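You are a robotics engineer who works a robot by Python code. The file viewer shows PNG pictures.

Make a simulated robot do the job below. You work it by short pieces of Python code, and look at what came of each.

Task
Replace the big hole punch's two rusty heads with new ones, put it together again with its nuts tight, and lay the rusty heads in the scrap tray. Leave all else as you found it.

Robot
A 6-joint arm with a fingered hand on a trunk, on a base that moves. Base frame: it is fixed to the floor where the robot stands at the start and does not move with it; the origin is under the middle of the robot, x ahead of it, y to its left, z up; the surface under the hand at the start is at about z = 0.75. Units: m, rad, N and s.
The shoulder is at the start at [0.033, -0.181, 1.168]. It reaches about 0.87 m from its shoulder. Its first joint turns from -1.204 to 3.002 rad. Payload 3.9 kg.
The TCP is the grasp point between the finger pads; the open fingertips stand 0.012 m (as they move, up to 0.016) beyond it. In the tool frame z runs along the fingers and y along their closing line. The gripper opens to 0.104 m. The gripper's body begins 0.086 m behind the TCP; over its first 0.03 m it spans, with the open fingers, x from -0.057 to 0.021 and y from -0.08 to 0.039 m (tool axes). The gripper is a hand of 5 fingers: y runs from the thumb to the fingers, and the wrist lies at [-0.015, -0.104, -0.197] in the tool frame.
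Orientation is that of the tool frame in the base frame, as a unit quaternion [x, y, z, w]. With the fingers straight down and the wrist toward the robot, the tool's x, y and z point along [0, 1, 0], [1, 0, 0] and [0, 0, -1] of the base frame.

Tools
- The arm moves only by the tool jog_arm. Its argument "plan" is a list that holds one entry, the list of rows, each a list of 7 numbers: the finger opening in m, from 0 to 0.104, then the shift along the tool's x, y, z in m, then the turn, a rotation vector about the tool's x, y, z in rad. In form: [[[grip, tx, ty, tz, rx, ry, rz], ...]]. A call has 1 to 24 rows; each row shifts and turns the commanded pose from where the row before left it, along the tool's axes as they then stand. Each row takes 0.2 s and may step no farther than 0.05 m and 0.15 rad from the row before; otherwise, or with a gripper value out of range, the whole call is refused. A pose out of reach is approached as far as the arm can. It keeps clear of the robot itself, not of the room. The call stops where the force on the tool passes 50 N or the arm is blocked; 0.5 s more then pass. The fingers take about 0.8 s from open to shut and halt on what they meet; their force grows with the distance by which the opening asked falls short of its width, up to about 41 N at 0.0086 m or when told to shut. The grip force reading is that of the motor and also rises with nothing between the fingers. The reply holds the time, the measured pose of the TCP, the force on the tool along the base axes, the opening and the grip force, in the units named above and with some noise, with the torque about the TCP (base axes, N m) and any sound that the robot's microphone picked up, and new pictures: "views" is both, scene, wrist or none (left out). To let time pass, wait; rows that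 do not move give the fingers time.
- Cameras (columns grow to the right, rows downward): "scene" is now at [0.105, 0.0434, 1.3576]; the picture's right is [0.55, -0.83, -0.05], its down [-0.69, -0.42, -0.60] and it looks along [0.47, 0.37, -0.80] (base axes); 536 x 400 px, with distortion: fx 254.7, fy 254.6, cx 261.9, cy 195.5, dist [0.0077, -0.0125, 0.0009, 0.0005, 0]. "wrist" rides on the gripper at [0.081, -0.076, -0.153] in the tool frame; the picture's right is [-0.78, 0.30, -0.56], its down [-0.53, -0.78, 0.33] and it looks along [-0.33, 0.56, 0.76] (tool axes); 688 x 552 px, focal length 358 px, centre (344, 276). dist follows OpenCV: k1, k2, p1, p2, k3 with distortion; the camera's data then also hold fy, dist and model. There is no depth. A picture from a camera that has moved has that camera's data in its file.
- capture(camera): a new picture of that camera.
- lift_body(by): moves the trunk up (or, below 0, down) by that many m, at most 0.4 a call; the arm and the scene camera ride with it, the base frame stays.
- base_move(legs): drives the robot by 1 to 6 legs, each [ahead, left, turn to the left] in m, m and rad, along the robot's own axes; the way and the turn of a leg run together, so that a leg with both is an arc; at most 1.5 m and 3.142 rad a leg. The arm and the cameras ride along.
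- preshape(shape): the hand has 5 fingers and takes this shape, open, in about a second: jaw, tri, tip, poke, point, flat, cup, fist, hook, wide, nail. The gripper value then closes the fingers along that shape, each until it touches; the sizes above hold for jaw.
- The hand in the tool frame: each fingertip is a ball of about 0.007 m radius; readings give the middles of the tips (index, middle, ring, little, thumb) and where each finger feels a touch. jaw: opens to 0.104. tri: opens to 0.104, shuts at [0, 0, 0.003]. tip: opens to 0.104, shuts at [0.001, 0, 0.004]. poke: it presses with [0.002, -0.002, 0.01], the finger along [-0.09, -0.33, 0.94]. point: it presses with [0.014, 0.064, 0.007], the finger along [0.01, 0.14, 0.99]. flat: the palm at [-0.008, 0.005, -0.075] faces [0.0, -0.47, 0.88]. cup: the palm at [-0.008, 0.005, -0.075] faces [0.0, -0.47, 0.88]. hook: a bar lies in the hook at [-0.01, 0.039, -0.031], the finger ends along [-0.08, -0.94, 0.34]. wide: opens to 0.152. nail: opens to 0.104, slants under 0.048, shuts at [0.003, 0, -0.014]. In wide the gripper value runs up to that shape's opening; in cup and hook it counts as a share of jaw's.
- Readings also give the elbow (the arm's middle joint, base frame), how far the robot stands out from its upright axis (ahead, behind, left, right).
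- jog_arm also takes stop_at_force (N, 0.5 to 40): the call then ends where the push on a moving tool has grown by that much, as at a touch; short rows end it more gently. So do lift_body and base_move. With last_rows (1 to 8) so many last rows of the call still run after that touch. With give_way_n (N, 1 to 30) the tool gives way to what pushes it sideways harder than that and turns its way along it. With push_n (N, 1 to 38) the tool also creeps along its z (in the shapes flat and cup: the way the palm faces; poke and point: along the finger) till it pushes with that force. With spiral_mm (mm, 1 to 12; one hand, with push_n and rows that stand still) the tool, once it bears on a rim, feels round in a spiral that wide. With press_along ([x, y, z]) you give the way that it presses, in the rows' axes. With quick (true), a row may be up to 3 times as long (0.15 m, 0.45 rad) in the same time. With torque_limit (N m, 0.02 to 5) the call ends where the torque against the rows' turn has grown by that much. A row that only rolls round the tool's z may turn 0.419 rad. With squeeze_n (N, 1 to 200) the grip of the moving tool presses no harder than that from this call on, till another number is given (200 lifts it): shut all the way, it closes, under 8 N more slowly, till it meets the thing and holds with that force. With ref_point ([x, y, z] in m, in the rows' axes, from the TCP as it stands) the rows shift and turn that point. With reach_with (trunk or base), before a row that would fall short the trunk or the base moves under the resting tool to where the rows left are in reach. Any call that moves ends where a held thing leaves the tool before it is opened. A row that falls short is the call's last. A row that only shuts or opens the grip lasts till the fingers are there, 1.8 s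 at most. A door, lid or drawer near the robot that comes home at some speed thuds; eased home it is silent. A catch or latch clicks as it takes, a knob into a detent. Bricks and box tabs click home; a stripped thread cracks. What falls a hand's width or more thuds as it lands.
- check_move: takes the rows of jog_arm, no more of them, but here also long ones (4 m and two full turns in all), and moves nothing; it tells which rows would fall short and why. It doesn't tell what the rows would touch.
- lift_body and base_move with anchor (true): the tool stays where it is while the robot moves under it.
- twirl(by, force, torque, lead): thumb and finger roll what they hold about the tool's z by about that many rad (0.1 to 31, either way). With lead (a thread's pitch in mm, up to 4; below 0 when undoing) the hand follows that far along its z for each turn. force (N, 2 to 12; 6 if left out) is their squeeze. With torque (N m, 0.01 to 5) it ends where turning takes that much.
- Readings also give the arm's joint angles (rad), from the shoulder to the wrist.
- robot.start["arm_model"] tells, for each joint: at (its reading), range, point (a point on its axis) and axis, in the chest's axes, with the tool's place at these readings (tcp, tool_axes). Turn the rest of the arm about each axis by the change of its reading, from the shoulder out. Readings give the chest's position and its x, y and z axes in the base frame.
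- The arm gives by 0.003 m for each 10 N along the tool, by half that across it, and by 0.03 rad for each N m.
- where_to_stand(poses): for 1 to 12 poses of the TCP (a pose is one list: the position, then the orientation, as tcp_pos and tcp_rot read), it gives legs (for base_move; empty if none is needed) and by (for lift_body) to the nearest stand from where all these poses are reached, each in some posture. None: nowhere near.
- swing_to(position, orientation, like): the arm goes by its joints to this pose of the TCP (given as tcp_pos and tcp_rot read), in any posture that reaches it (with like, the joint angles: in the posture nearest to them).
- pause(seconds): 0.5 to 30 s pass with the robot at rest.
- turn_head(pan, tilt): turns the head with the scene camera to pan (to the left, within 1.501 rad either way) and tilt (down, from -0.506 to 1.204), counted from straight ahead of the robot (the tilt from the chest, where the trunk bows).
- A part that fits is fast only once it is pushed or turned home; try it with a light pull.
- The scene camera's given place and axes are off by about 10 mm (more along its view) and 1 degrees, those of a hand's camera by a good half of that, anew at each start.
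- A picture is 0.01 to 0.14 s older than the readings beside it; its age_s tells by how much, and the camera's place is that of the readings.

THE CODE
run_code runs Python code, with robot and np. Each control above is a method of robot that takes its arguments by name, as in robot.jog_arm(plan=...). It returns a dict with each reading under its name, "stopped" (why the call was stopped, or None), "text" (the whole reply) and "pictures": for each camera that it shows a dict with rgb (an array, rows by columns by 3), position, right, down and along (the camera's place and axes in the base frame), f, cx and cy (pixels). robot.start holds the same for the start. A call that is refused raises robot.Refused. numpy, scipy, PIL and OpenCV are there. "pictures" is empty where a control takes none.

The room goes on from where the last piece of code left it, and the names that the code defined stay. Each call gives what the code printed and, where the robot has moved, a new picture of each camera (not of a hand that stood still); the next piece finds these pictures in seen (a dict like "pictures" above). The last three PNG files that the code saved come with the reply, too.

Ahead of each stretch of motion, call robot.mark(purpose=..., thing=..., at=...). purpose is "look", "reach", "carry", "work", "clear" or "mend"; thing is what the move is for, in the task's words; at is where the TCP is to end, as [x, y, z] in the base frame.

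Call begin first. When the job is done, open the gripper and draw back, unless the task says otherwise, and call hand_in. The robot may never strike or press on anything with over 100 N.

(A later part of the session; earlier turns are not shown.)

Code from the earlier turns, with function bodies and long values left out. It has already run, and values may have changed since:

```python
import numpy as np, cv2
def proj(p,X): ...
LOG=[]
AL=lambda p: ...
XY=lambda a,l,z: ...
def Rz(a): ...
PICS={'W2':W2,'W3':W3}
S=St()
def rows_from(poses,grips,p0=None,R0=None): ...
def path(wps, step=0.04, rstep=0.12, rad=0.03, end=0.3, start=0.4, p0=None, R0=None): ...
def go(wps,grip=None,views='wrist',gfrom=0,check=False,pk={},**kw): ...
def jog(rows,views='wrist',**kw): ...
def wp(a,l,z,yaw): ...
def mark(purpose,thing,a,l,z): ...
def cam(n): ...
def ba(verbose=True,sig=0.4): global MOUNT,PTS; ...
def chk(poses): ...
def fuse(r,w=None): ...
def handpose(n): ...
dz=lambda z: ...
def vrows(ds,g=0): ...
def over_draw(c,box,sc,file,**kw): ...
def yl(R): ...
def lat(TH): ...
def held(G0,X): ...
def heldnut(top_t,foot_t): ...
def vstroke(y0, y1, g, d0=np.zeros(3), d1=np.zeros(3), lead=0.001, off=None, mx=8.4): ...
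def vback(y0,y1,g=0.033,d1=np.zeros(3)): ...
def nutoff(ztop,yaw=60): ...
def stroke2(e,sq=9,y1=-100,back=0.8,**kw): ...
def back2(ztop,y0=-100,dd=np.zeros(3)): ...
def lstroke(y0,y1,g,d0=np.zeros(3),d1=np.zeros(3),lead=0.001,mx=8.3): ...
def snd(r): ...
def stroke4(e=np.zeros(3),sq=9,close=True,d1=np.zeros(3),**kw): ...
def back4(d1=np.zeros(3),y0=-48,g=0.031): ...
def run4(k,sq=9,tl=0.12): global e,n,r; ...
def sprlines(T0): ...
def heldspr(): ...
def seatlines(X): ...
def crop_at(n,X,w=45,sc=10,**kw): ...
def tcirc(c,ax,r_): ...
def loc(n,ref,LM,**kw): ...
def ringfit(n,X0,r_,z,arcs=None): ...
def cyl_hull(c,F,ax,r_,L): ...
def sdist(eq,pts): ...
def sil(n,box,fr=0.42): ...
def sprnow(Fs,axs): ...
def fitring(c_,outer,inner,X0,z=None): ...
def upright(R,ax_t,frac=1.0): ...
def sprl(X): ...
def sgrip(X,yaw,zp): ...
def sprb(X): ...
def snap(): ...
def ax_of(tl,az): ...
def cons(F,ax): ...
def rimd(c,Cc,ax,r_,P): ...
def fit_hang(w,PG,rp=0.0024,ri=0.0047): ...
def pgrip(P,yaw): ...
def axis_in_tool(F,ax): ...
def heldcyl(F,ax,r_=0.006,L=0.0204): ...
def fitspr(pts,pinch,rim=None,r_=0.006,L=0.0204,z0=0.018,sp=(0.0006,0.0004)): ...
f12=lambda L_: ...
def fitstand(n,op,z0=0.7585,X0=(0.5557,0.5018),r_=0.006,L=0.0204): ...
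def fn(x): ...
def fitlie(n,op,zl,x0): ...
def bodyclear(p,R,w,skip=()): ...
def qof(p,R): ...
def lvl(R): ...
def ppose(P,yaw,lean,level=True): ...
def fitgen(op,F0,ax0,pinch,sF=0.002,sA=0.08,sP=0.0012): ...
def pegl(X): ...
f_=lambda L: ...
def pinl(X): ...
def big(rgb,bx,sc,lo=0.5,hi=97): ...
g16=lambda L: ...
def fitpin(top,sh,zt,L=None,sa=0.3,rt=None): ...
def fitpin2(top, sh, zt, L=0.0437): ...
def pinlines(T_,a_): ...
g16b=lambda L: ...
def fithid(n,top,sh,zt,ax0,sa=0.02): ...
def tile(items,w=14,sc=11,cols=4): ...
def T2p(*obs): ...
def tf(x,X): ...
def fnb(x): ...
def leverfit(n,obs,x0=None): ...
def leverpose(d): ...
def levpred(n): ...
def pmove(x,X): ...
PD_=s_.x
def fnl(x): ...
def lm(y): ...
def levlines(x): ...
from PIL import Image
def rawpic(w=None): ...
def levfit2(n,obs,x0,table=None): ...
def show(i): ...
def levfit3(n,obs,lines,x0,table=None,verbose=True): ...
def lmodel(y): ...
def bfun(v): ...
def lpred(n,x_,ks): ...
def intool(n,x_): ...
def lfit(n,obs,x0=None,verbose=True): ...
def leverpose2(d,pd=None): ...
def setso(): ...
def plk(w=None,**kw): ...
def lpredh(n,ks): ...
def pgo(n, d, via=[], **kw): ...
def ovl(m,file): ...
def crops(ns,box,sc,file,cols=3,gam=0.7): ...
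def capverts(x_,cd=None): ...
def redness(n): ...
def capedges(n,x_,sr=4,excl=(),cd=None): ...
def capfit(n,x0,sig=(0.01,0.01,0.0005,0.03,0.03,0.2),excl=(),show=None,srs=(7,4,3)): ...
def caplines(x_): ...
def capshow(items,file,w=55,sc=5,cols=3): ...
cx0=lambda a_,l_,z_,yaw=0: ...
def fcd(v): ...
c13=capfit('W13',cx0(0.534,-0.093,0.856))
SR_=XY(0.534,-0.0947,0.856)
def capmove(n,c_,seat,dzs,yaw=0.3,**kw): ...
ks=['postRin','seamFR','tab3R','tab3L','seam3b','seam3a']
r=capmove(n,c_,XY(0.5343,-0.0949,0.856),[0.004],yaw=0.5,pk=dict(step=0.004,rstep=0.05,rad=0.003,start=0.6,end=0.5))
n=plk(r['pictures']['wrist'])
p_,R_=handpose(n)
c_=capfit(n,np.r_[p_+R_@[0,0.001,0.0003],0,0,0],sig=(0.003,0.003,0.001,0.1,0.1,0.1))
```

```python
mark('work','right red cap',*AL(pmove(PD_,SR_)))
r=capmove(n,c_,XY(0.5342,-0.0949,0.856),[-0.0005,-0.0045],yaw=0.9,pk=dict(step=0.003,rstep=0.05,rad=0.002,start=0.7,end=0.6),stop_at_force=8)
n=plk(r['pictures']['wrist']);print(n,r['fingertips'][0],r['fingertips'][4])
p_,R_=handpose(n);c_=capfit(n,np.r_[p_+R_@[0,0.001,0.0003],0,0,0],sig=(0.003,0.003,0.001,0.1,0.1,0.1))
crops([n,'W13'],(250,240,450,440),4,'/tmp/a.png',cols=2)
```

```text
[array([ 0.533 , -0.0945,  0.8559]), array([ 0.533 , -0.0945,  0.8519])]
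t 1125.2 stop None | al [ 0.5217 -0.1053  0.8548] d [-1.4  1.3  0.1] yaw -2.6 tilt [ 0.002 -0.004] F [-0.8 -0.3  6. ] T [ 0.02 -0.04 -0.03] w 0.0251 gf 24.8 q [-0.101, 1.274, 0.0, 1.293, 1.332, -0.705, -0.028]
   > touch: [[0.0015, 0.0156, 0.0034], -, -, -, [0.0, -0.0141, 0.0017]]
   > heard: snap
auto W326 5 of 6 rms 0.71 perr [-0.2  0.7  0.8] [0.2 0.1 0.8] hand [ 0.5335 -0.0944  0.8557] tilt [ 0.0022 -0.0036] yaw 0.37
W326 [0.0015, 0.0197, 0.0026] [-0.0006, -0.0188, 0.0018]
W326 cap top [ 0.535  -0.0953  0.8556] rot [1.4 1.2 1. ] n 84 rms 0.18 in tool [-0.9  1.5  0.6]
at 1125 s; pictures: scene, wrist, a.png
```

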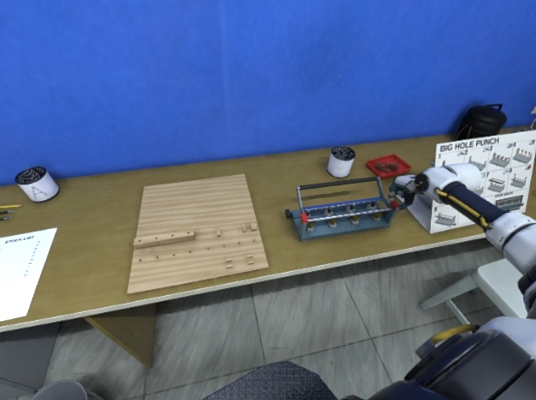

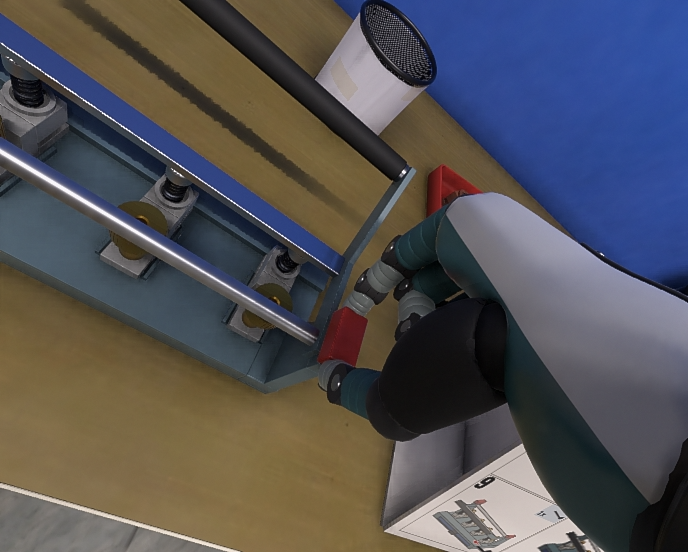

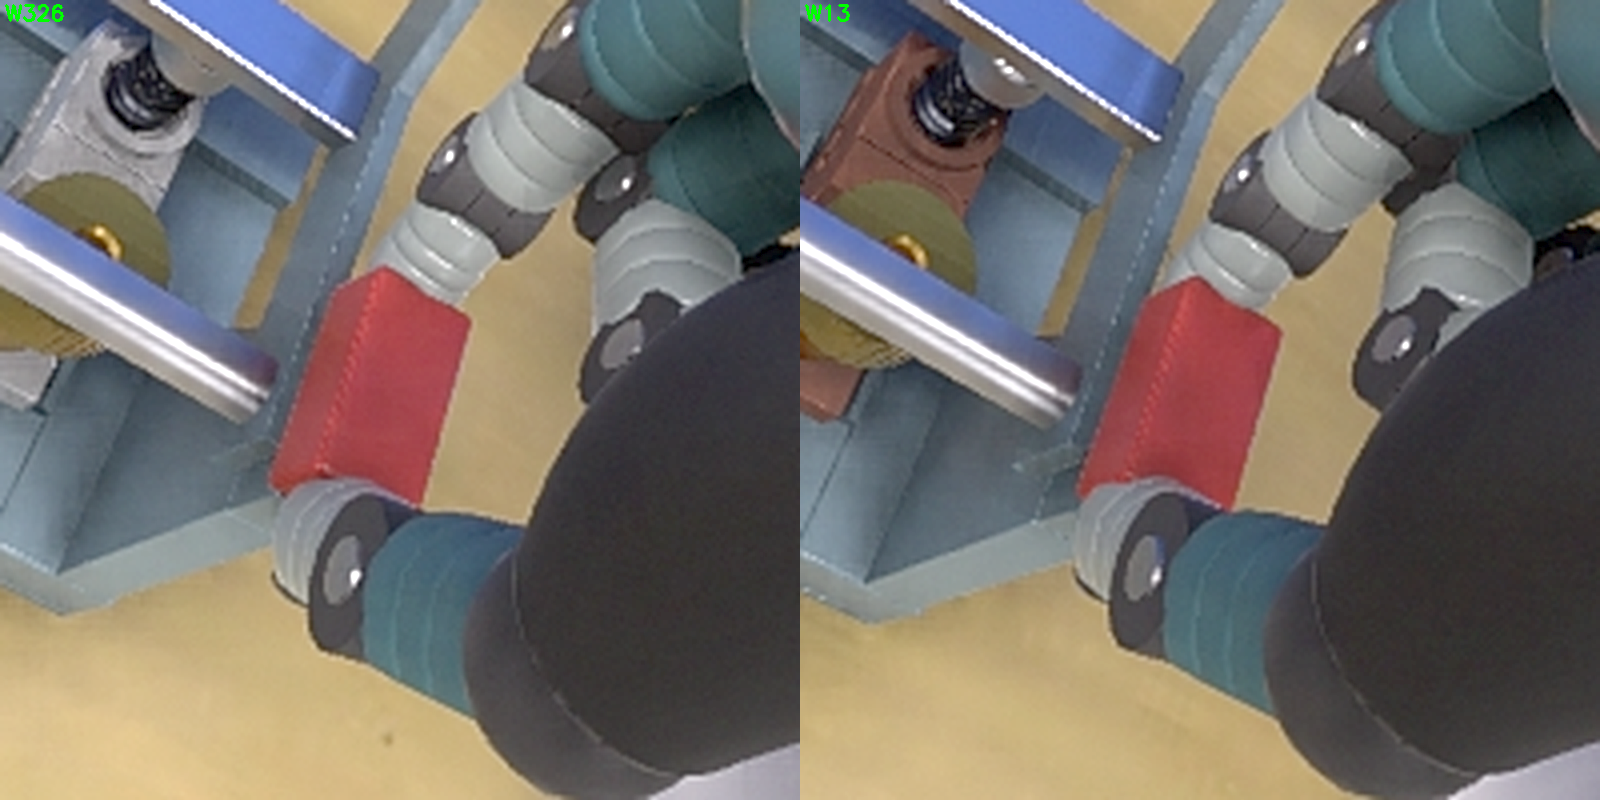

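```python
r=jog(vrows([0.002,0.001,0.001,0.0005,0.0005,0.0005,0.0005],g=0),stop_at_force=8.5)
n=plk(r['pictures']['wrist']);print(n,r['fingertips'][0],r['fingertips'][4])
p_,R_=handpose(n);c_=capfit(n,np.r_[p_+R_@[0,0.001,0.0003],0,0,0],sig=(0.003,0.003,0.001,0.1,0.1,0.1))
crops([n,'W326'],(250,240,450,440),4,'/tmp/a.png',cols=2)
```

```text
t 1126.8 stop None | al [ 0.5202 -0.104   0.856 ] d [1.1 0.2 0.2] yaw -2.5 tilt [-0.002 -0.002] F [ 1.2  0.1 -3.2] T [ 0.01 -0.04  0.04] w 0.025 gf 25.6 q [-0.124, 1.292, 0.0, 1.306, 1.346, -0.693, -0.014]
   > touch: [[0.0009, 0.015, 0.0029], -, -, -, [-0.0004, -0.0136, 0.0016]]
auto W327 6 of 7 rms 0.64 perr [ 0.2 -0.2  0.4] [-0.6 -0.4  1.8] hand [ 0.5334 -0.0944  0.8565] tilt [-0.0017 -0.0025] yaw 0.44
W327 [0.0015, 0.0197, 0.0026] [-0.0006, -0.0188, 0.0018]
W327 cap top [ 0.5347 -0.0951  0.8557] rot [1.1 1.5 1.1] n 83 rms 0.25 in tool [-0.7  1.3  1. ]
at 1127 s; pictures: scene, wrist, a.png
```

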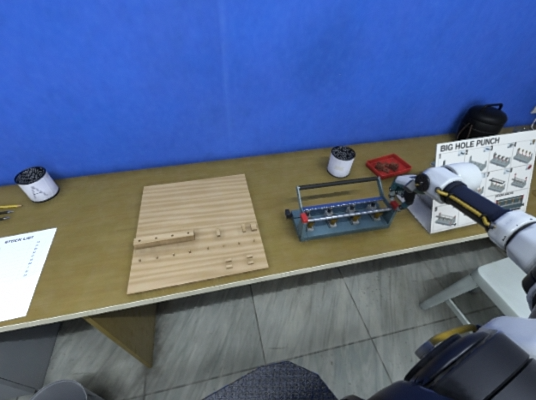

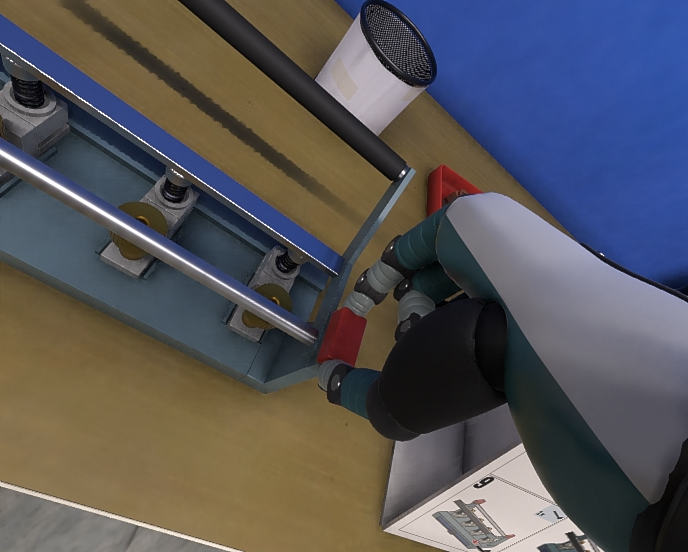

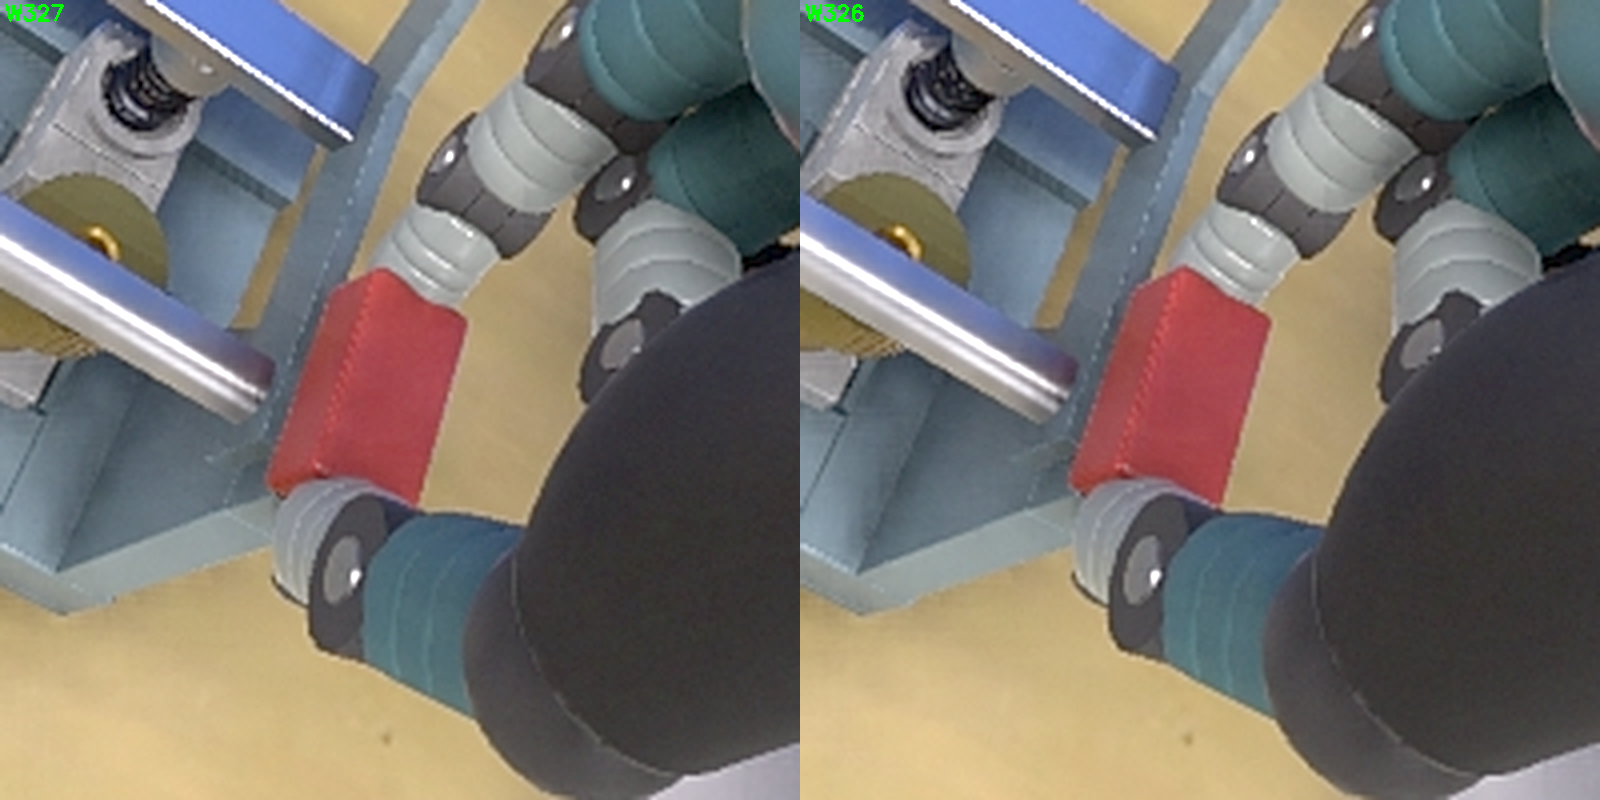

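```python
S.p,S.R=fuse(S.r)
cands=[[(XY(0.527,-0.104,0.878),S.R),wp(0.565,-0.10,0.915,-2),wp(0.59,-0.04,0.985,0),wp(0.585,0.04,1.01,0)],
       [(XY(0.527,-0.104,0.876),S.R),wp(0.57,-0.10,0.905,-2),wp(0.605,-0.04,0.97,0),wp(0.60,0.06,1.0,0)]]
pk4=dict(step=0.03,rstep=0.1,rad=0.02,start=0.3,end=0.25)
for wps in cands:
    ps=path(wps,**pk4);t_=chk(ps)['text'];print(len(ps),t_[:200])
    for p_,R_ in ps: print('  ',AL(p_),qof(p_,R_))
```

```text
12 every row is in reach
fingertips at the last pose, as now bent (base frame): [[0.577, 0.186, 1.008], [0.56, 0.171, 1.07], [0.562, 0.155, 1.077], [0.562, 0.143, 1.081], [0.541, 0.175, 1.009]]
   [ 0.523  -0.1041  0.8639] (array([-0.07,  1.28,  1.27,  1.35, -0.73, -0.05]), 0.0)
   [ 0.5296 -0.1037  0.8786] (array([-0.04,  1.28,  1.27,  1.35, -0.77, -0.05]), 0.0)
   [ 0.546  -0.102   0.8965] (array([ 0.13,  1.22,  1.23,  1.27, -0.9 , -0.1 ]), 0.0)
   [ 0.5634 -0.0967  0.9162] (array([ 0.29,  1.16,  1.18,  1.18, -1.01, -0.13]), 0.0)
   [ 0.5727 -0.0816  0.9365] (array([ 0.33,  1.15,  1.23,  1.14, -1.07, -0.09]), 0.0)
   [ 0.5798 -0.0646  0.9563] (array([ 0.36,  1.15,  1.29,  1.11, -1.12, -0.04]), 0.0)
   [ 0.5866 -0.0472  0.9759] (array([ 0.41,  1.13,  1.34,  1.07, -1.19, -0.01]), 0.0)
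   [ 0.589  -0.0244  0.9898] (array([ 0.41,  1.13,  1.42,  1.04, -1.23,  0.06]), 0.0)
   [0.5874 0.0013 0.9979] (array([ 0.38,  1.14,  1.52,  1.02, -1.25,  0.16]), 0.0001)
   [0.5862 0.0207 1.004 ] (array([ 0.37,  1.13,  1.58,  1.  , -1.27,  0.22]), 0.0)
   [0.5854 0.0336 1.008 ] (array([ 0.37,  1.12,  1.62,  0.98, -1.3 ,  0.25]), 0.0)
   [0.585 0.04  1.01 ] (array([ 0.38,  1.12,  1.64,  0.97, -1.31,  0.27]), 0.0)
12 every row is in reach
fingertips at the last pose, as now bent (base frame): [[0.587, 0.208, 0.998], [0.569, 0.194, 1.06], [0.571, 0.178, 1.067], [0.572, 0.165, 1.071], [0.551, 0.198, 0.999]]
   [ 0.5234 -0.1041  0.8644] (array([-0.07,  1.27,  1.27,  1.35, -0.73, -0.06]), 0.0)
   [ 0.5326 -0.1034  0.8787] (array([ 0.  ,  1.26,  1.26,  1.32, -0.8 , -0.07]), 0.0)
   [ 0.5535 -0.1015  0.8939] (array([ 0.22,  1.16,  1.18,  1.21, -0.94, -0.14]), 0.0)
   [ 0.5733 -0.0927  0.9123] (array([ 0.38,  1.1 ,  1.14,  1.11, -1.05, -0.17]), 0.0)
   [ 0.5846 -0.075   0.932 ] (array([ 0.43,  1.08,  1.18,  1.06, -1.11, -0.13]), 0.0)
   [ 0.5952 -0.0569  0.9517] (array([ 0.48,  1.05,  1.22,  1.01, -1.18, -0.1 ]), 0.0)
   [ 0.6033 -0.0359  0.9694] (array([ 0.52,  1.03,  1.28,  0.96, -1.24, -0.06]), 0.0)
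   [ 0.6034 -0.009   0.9793] (array([ 0.49,  1.03,  1.38,  0.94, -1.27,  0.04]), 0.0)
   [0.6021 0.0186 0.9876] (array([ 0.47,  1.02,  1.49,  0.9 , -1.31,  0.13]), 0.0)
   [0.601  0.0393 0.9938] (array([ 0.47,  1.  ,  1.55,  0.87, -1.35,  0.18]), 0.0)
   [0.6003 0.0531 0.9979] (array([ 0.47,  0.98,  1.59,  0.85, -1.38,  0.21]), 0.0)
   [0.6  0.06 1.  ] (array([ 0.47,  0.97,  1.61,  0.84, -1.39,  0.22]), 0.0)
at 1127 s; pictures: scene, wrist
```

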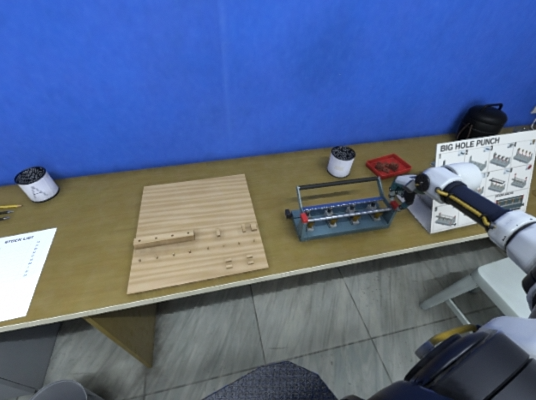

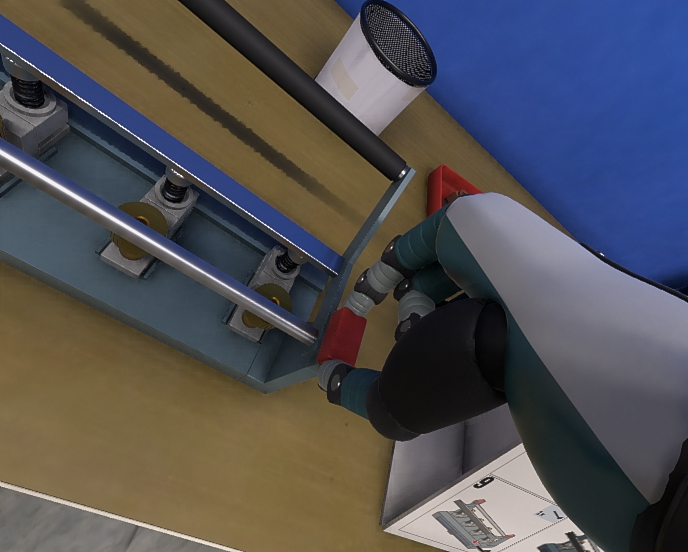

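```python
mark('clear','right red cap',0.585,0.04,1.01)
r=jog([[0.042,0,0,0,0,0,0]],views=None)
wps=cands[0];wps[0]=(XY(0.526,-0.104,0.88),S.R)
ps=path(wps,**pk4);t_=chk(ps)['text'];assert t_.startswith('every'),t_
r=jog(rows_from(ps,[0.042 if p_[2]<0.945 else 0.1 for p_,_ in ps]),views='both')
n=plk(r['pictures']['wrist']);print(n)
Image.fromarray(r['pictures']['scene']['rgb']).resize((1608,1200),Image.LANCZOS).save('/tmp/a.png')
over_draw(cam(n),(60,280,460,552),4,'/tmp/b.png',lines=[])
```

```text
t 1128.1 stop None | al [ 0.5203 -0.1046  0.8579] d [ 1.1 -0.2 -0.9] yaw -2.5 tilt [-0.001 -0.004] F [ 0.4 -0.2 -0.6] T [-0.01 -0.02 -0.02] w 0.0434 gf 0.1 q [-0.124, 1.295, 0.0, 1.306, 1.347, -0.693, -0.014]
   > mean force: [0.22, 0.32, -0.88]
t 1131.3 stop None | al [0.5865 0.0412 1.0093] d [-1.2 -2.4  0.4] yaw -0.2 tilt [-0.005  0.003] F [-0.5  1.2  0. ] T [-0.01 -0.01  0.02] w 0.0941 gf 0.0 q [0.389, 1.101, 0.0, 1.658, 0.951, -1.339, 0.279]
auto W328 6 of 8 rms 0.60 perr [-0.2 -0.2  0.6] [0.3 0.2 1.9] hand [0.5904 0.053  1.0103] tilt [-0.0049  0.0023] yaw 2.80
W328
at 1131 s; pictures: scene, wrist, a.png, b.png
```

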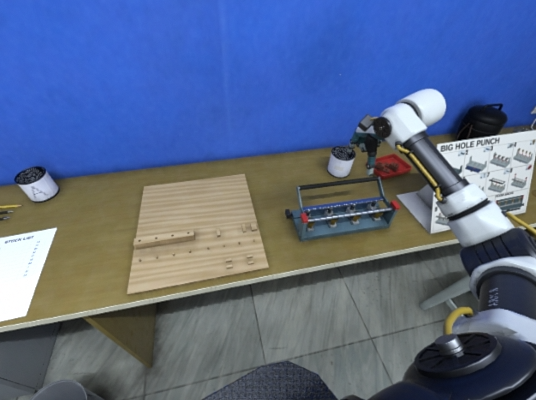

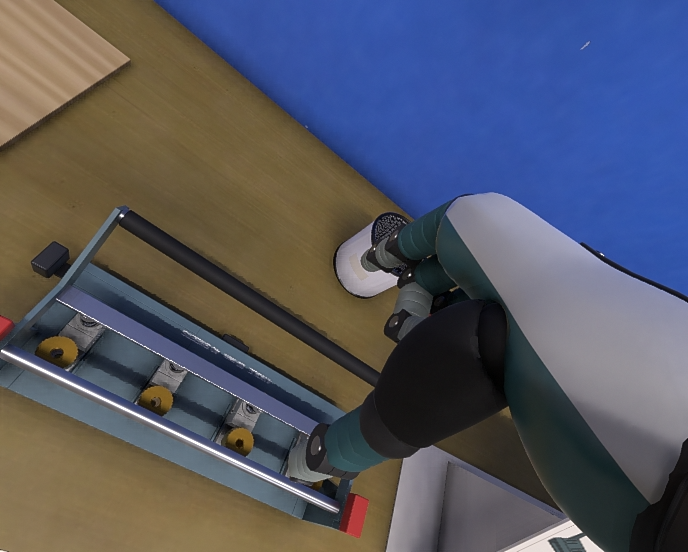

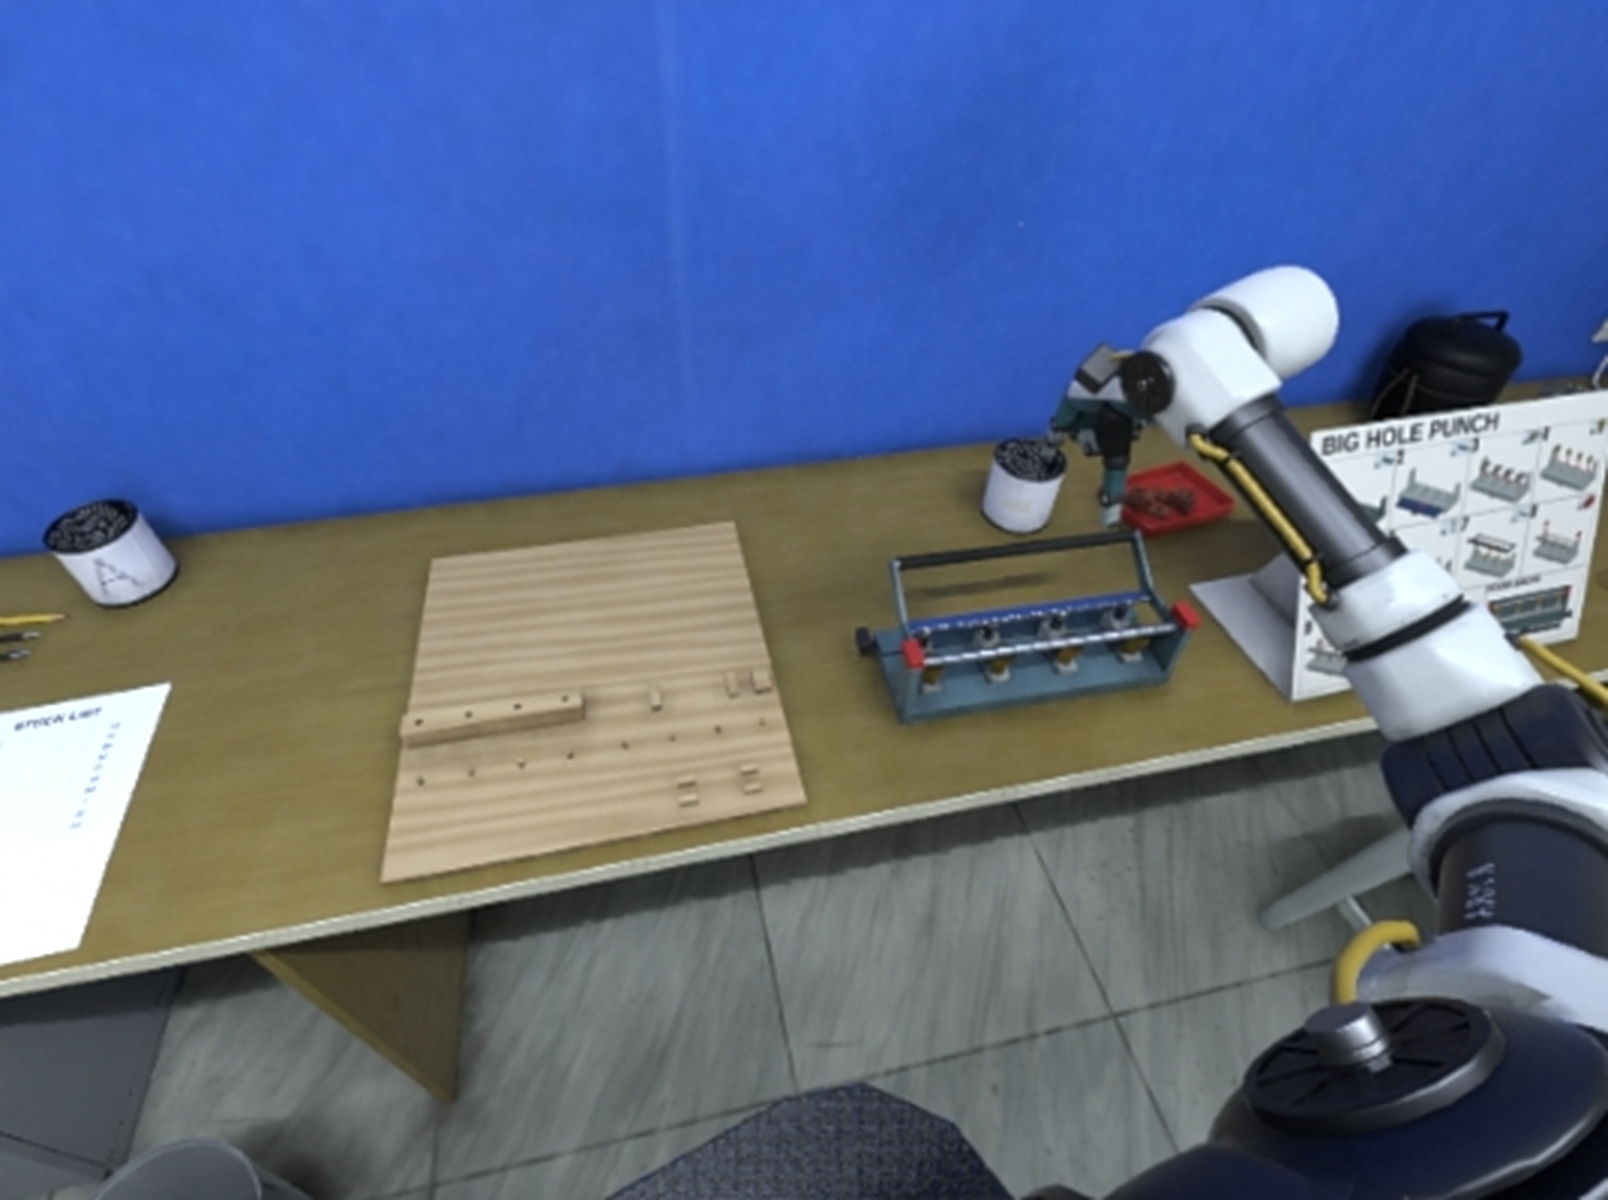

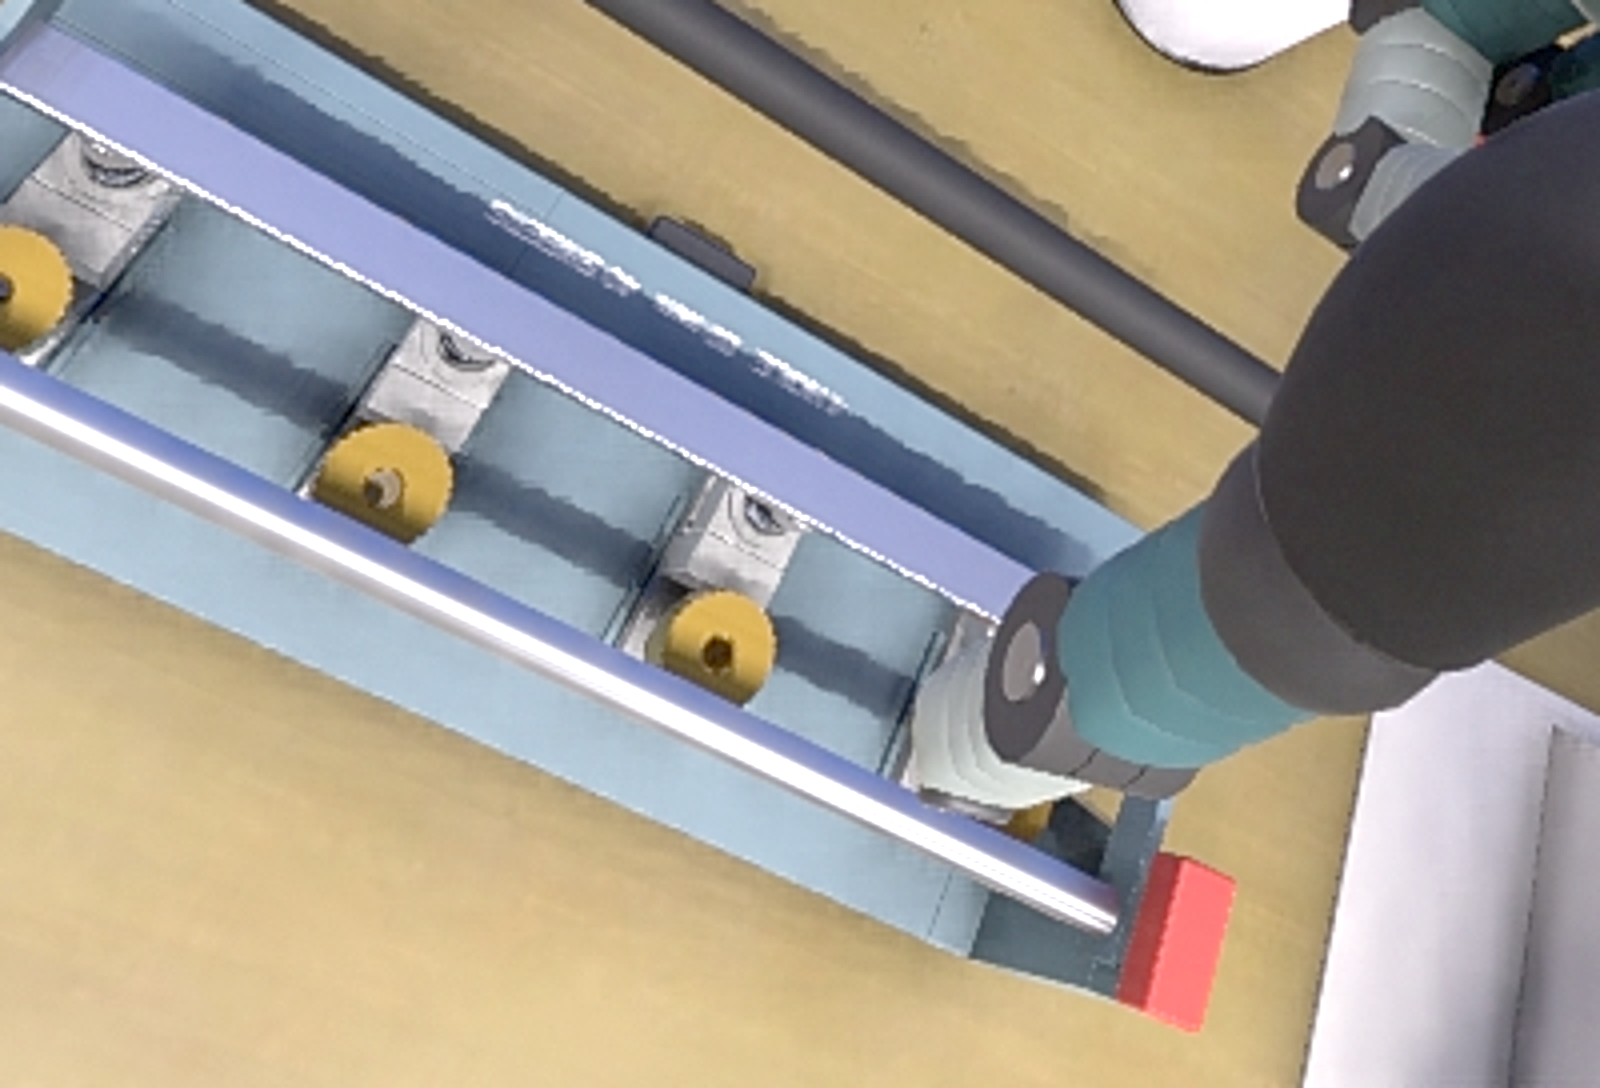

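```python
sc_=[(i,r_) for i,(t_,r_) in enumerate(LOG) if r_.get('pictures') and 'scene' in r_['pictures']]
print([(i,r_['clock'],r_['robot x, y, heading'] if 'robot x, y, heading' in r_ else None) for i,r_ in sc_][:12])
first=[r_ for i,r_ in sc_ if i>=2][0]['pictures']['scene']['rgb']
now_=robot.capture(camera='scene')['pictures']['scene']['rgb']
Image.fromarray(np.vstack([first[100:330],now_[100:330]])).resize((1608,1380),Image.LANCZOS).save('/tmp/a.png')
crops(['W326','W13'],(0,20,400,400),2,'/tmp/b.png',cols=2)
Image.fromarray(np.hstack([PICS['W2']['rgb'],PICS[n]['rgb']])).save('/tmp/c.png')
x_=capfit(n,cx0(0.534,-0.0947,0.856))
```

```text
[(0, 4.0, [-0.0502, 0.2088, -0.007]), (2, 8.5, [-0.1269, 0.4656, 0.456]), (124, 531.4, [-0.0795, 0.3605, 0.473]), (130, 543.0, [0.08, 0.1844, 0.731]), (142, 578.3, [-0.1468, 0.3687, 0.946]), (163, 630.8, [-0.129, 0.4642, 0.455]), (318, 1060.9, [-0.1257, 0.4615, 0.45]), (319, 1069.4, [-0.1257, 0.4615, 0.45]), (321, 1079.1, [-0.1257, 0.4615, 0.45]), (349, 1131.3, [-0.1257, 0.4615, 0.45])]
W328 cap top [ 0.5335 -0.0956  0.856 ] rot [-0.4  1.2  0.4] n 62 rms 0.16 in tool [-146.2  -63.   154.6]
at 1131 s; pictures: a.png, b.png, c.png
```

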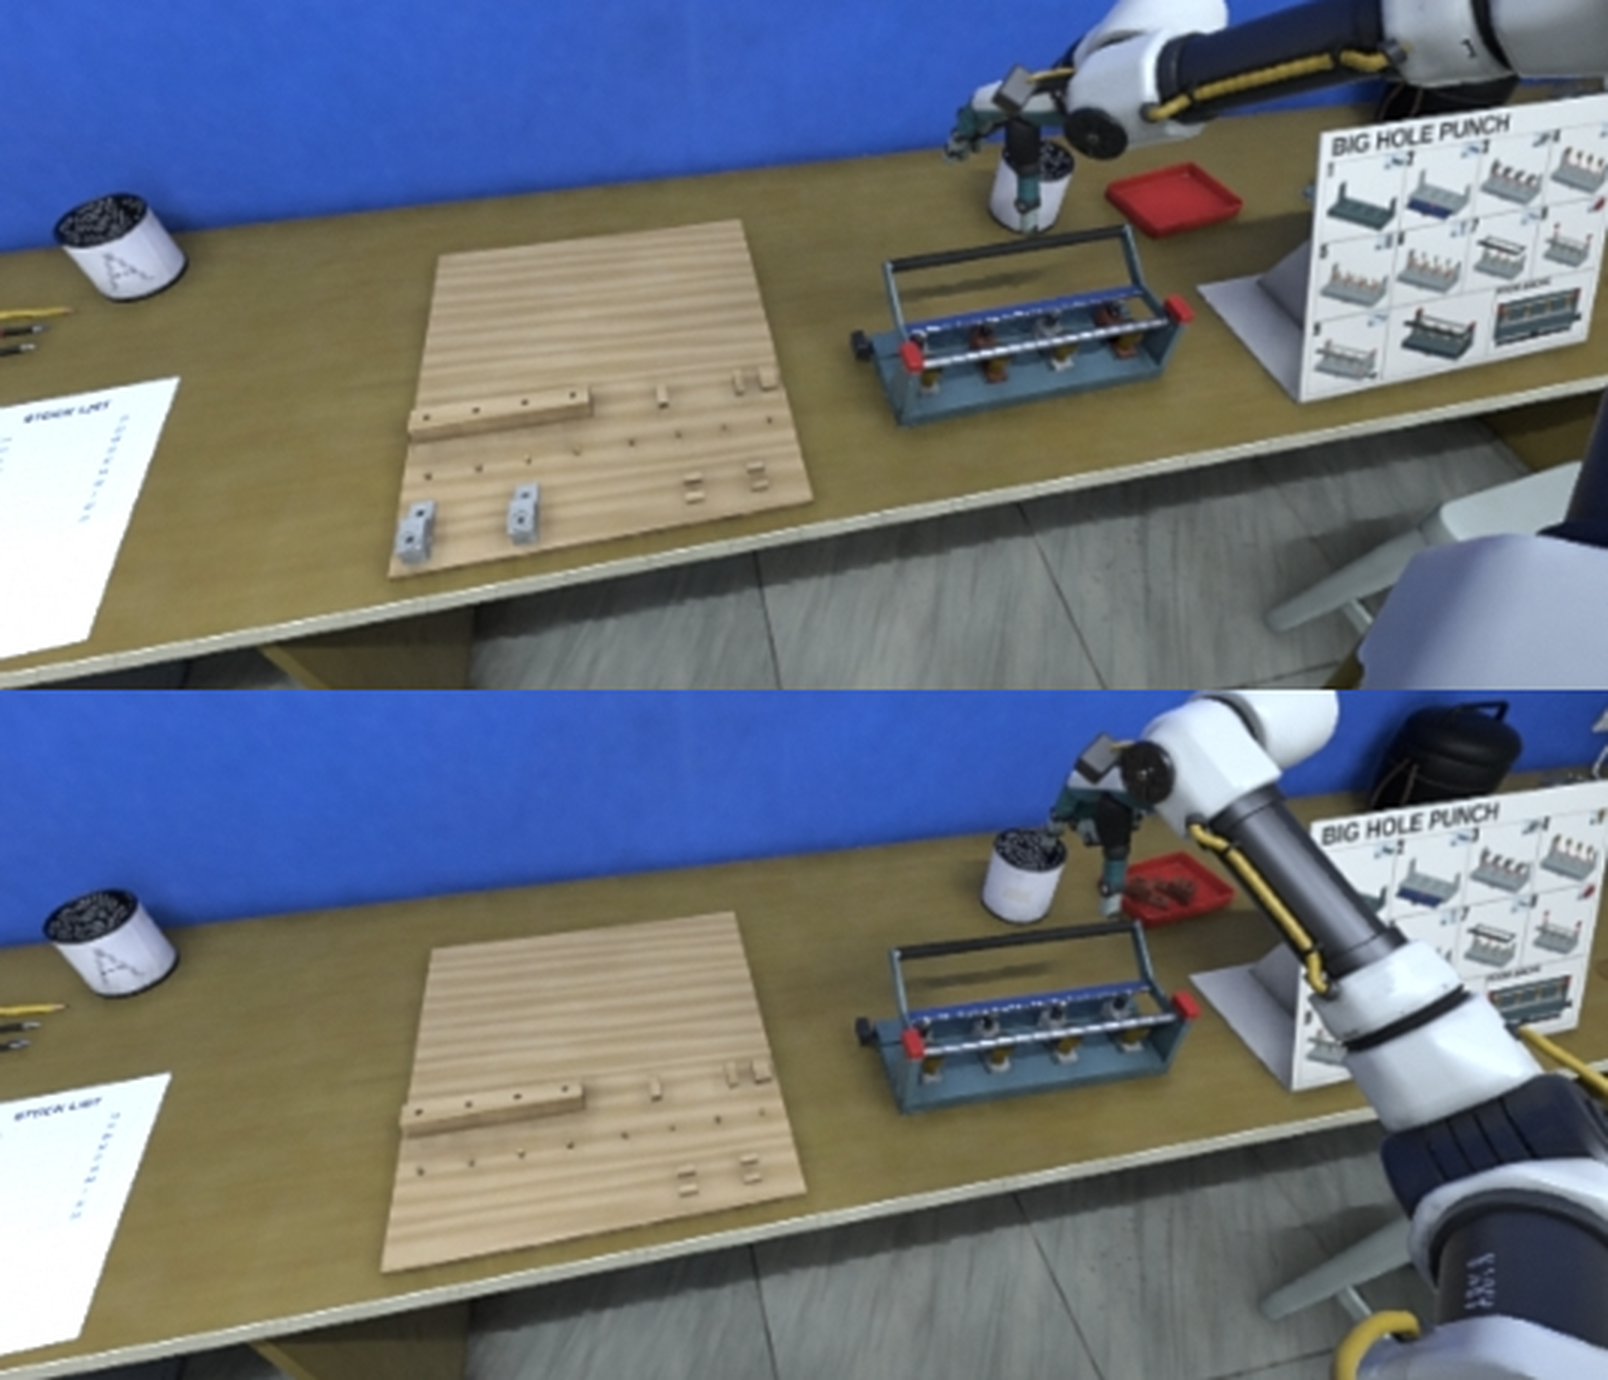

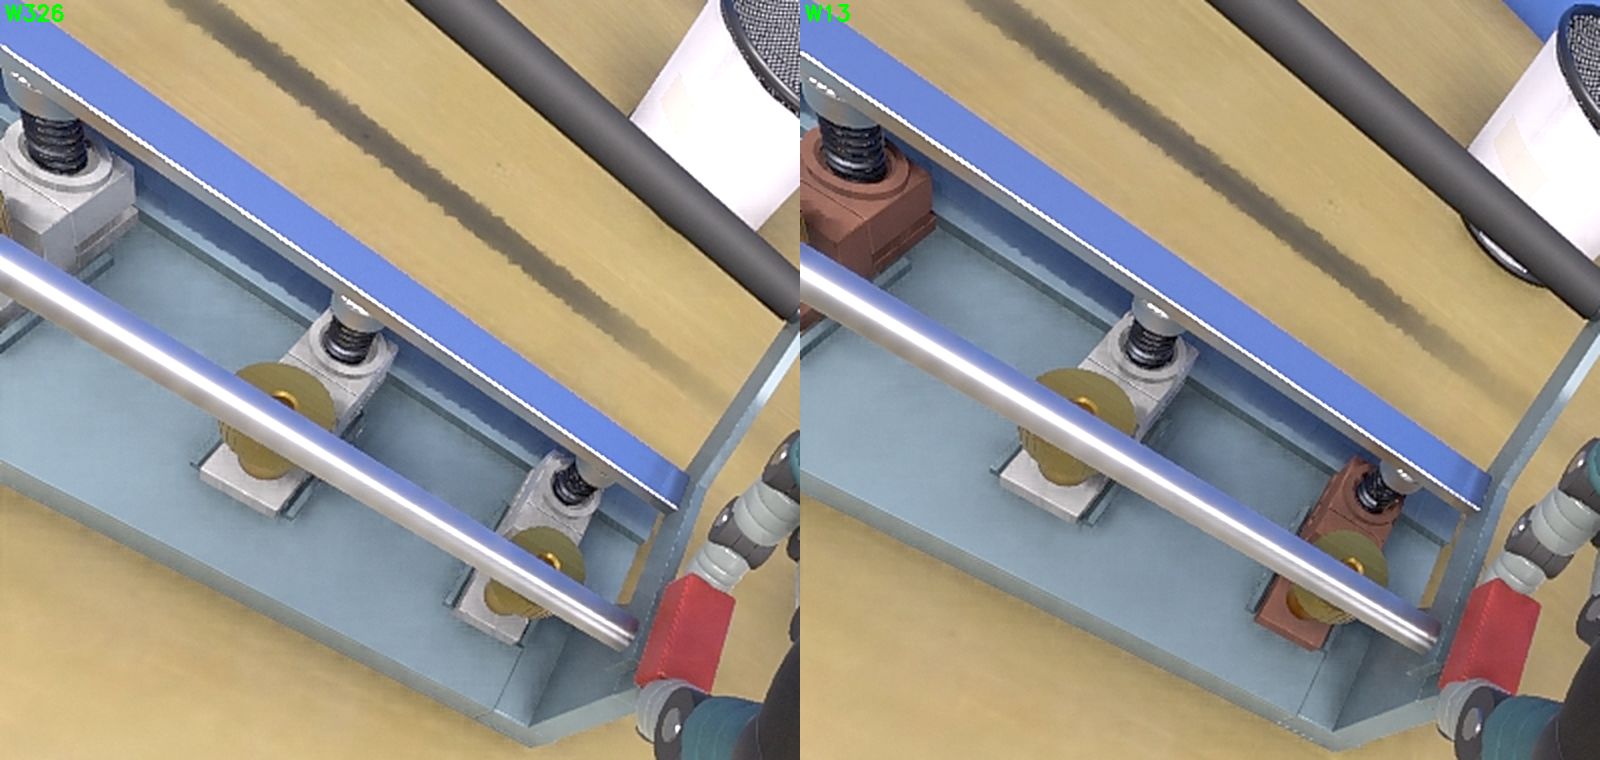

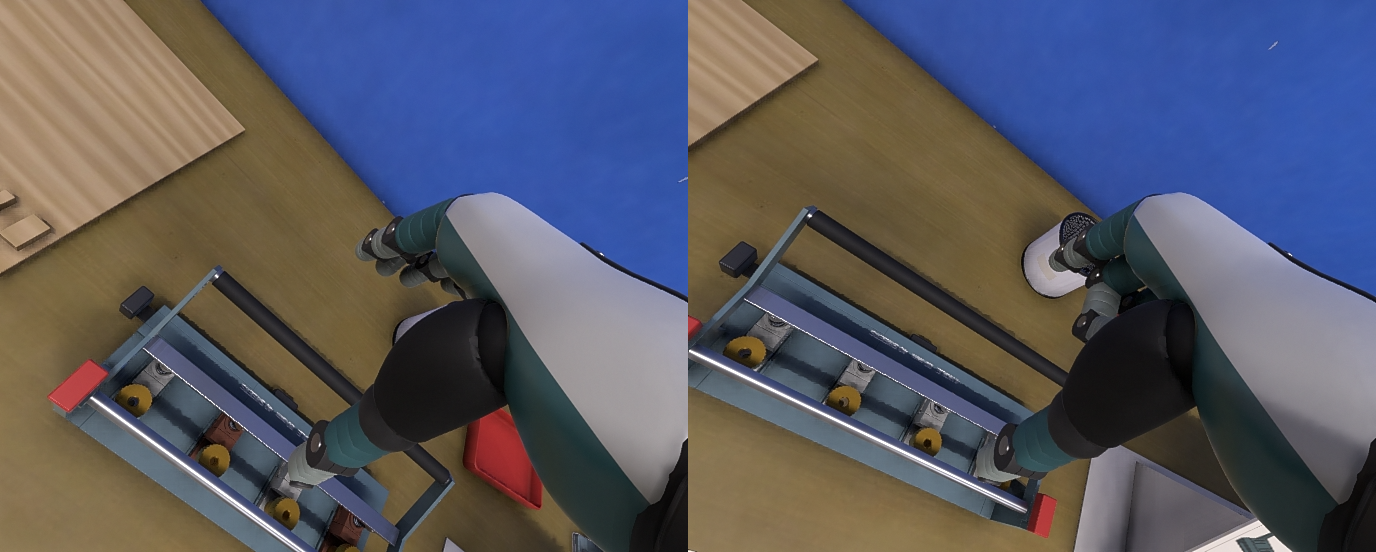

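Request:
hand_in()

```text
Handed in.
```

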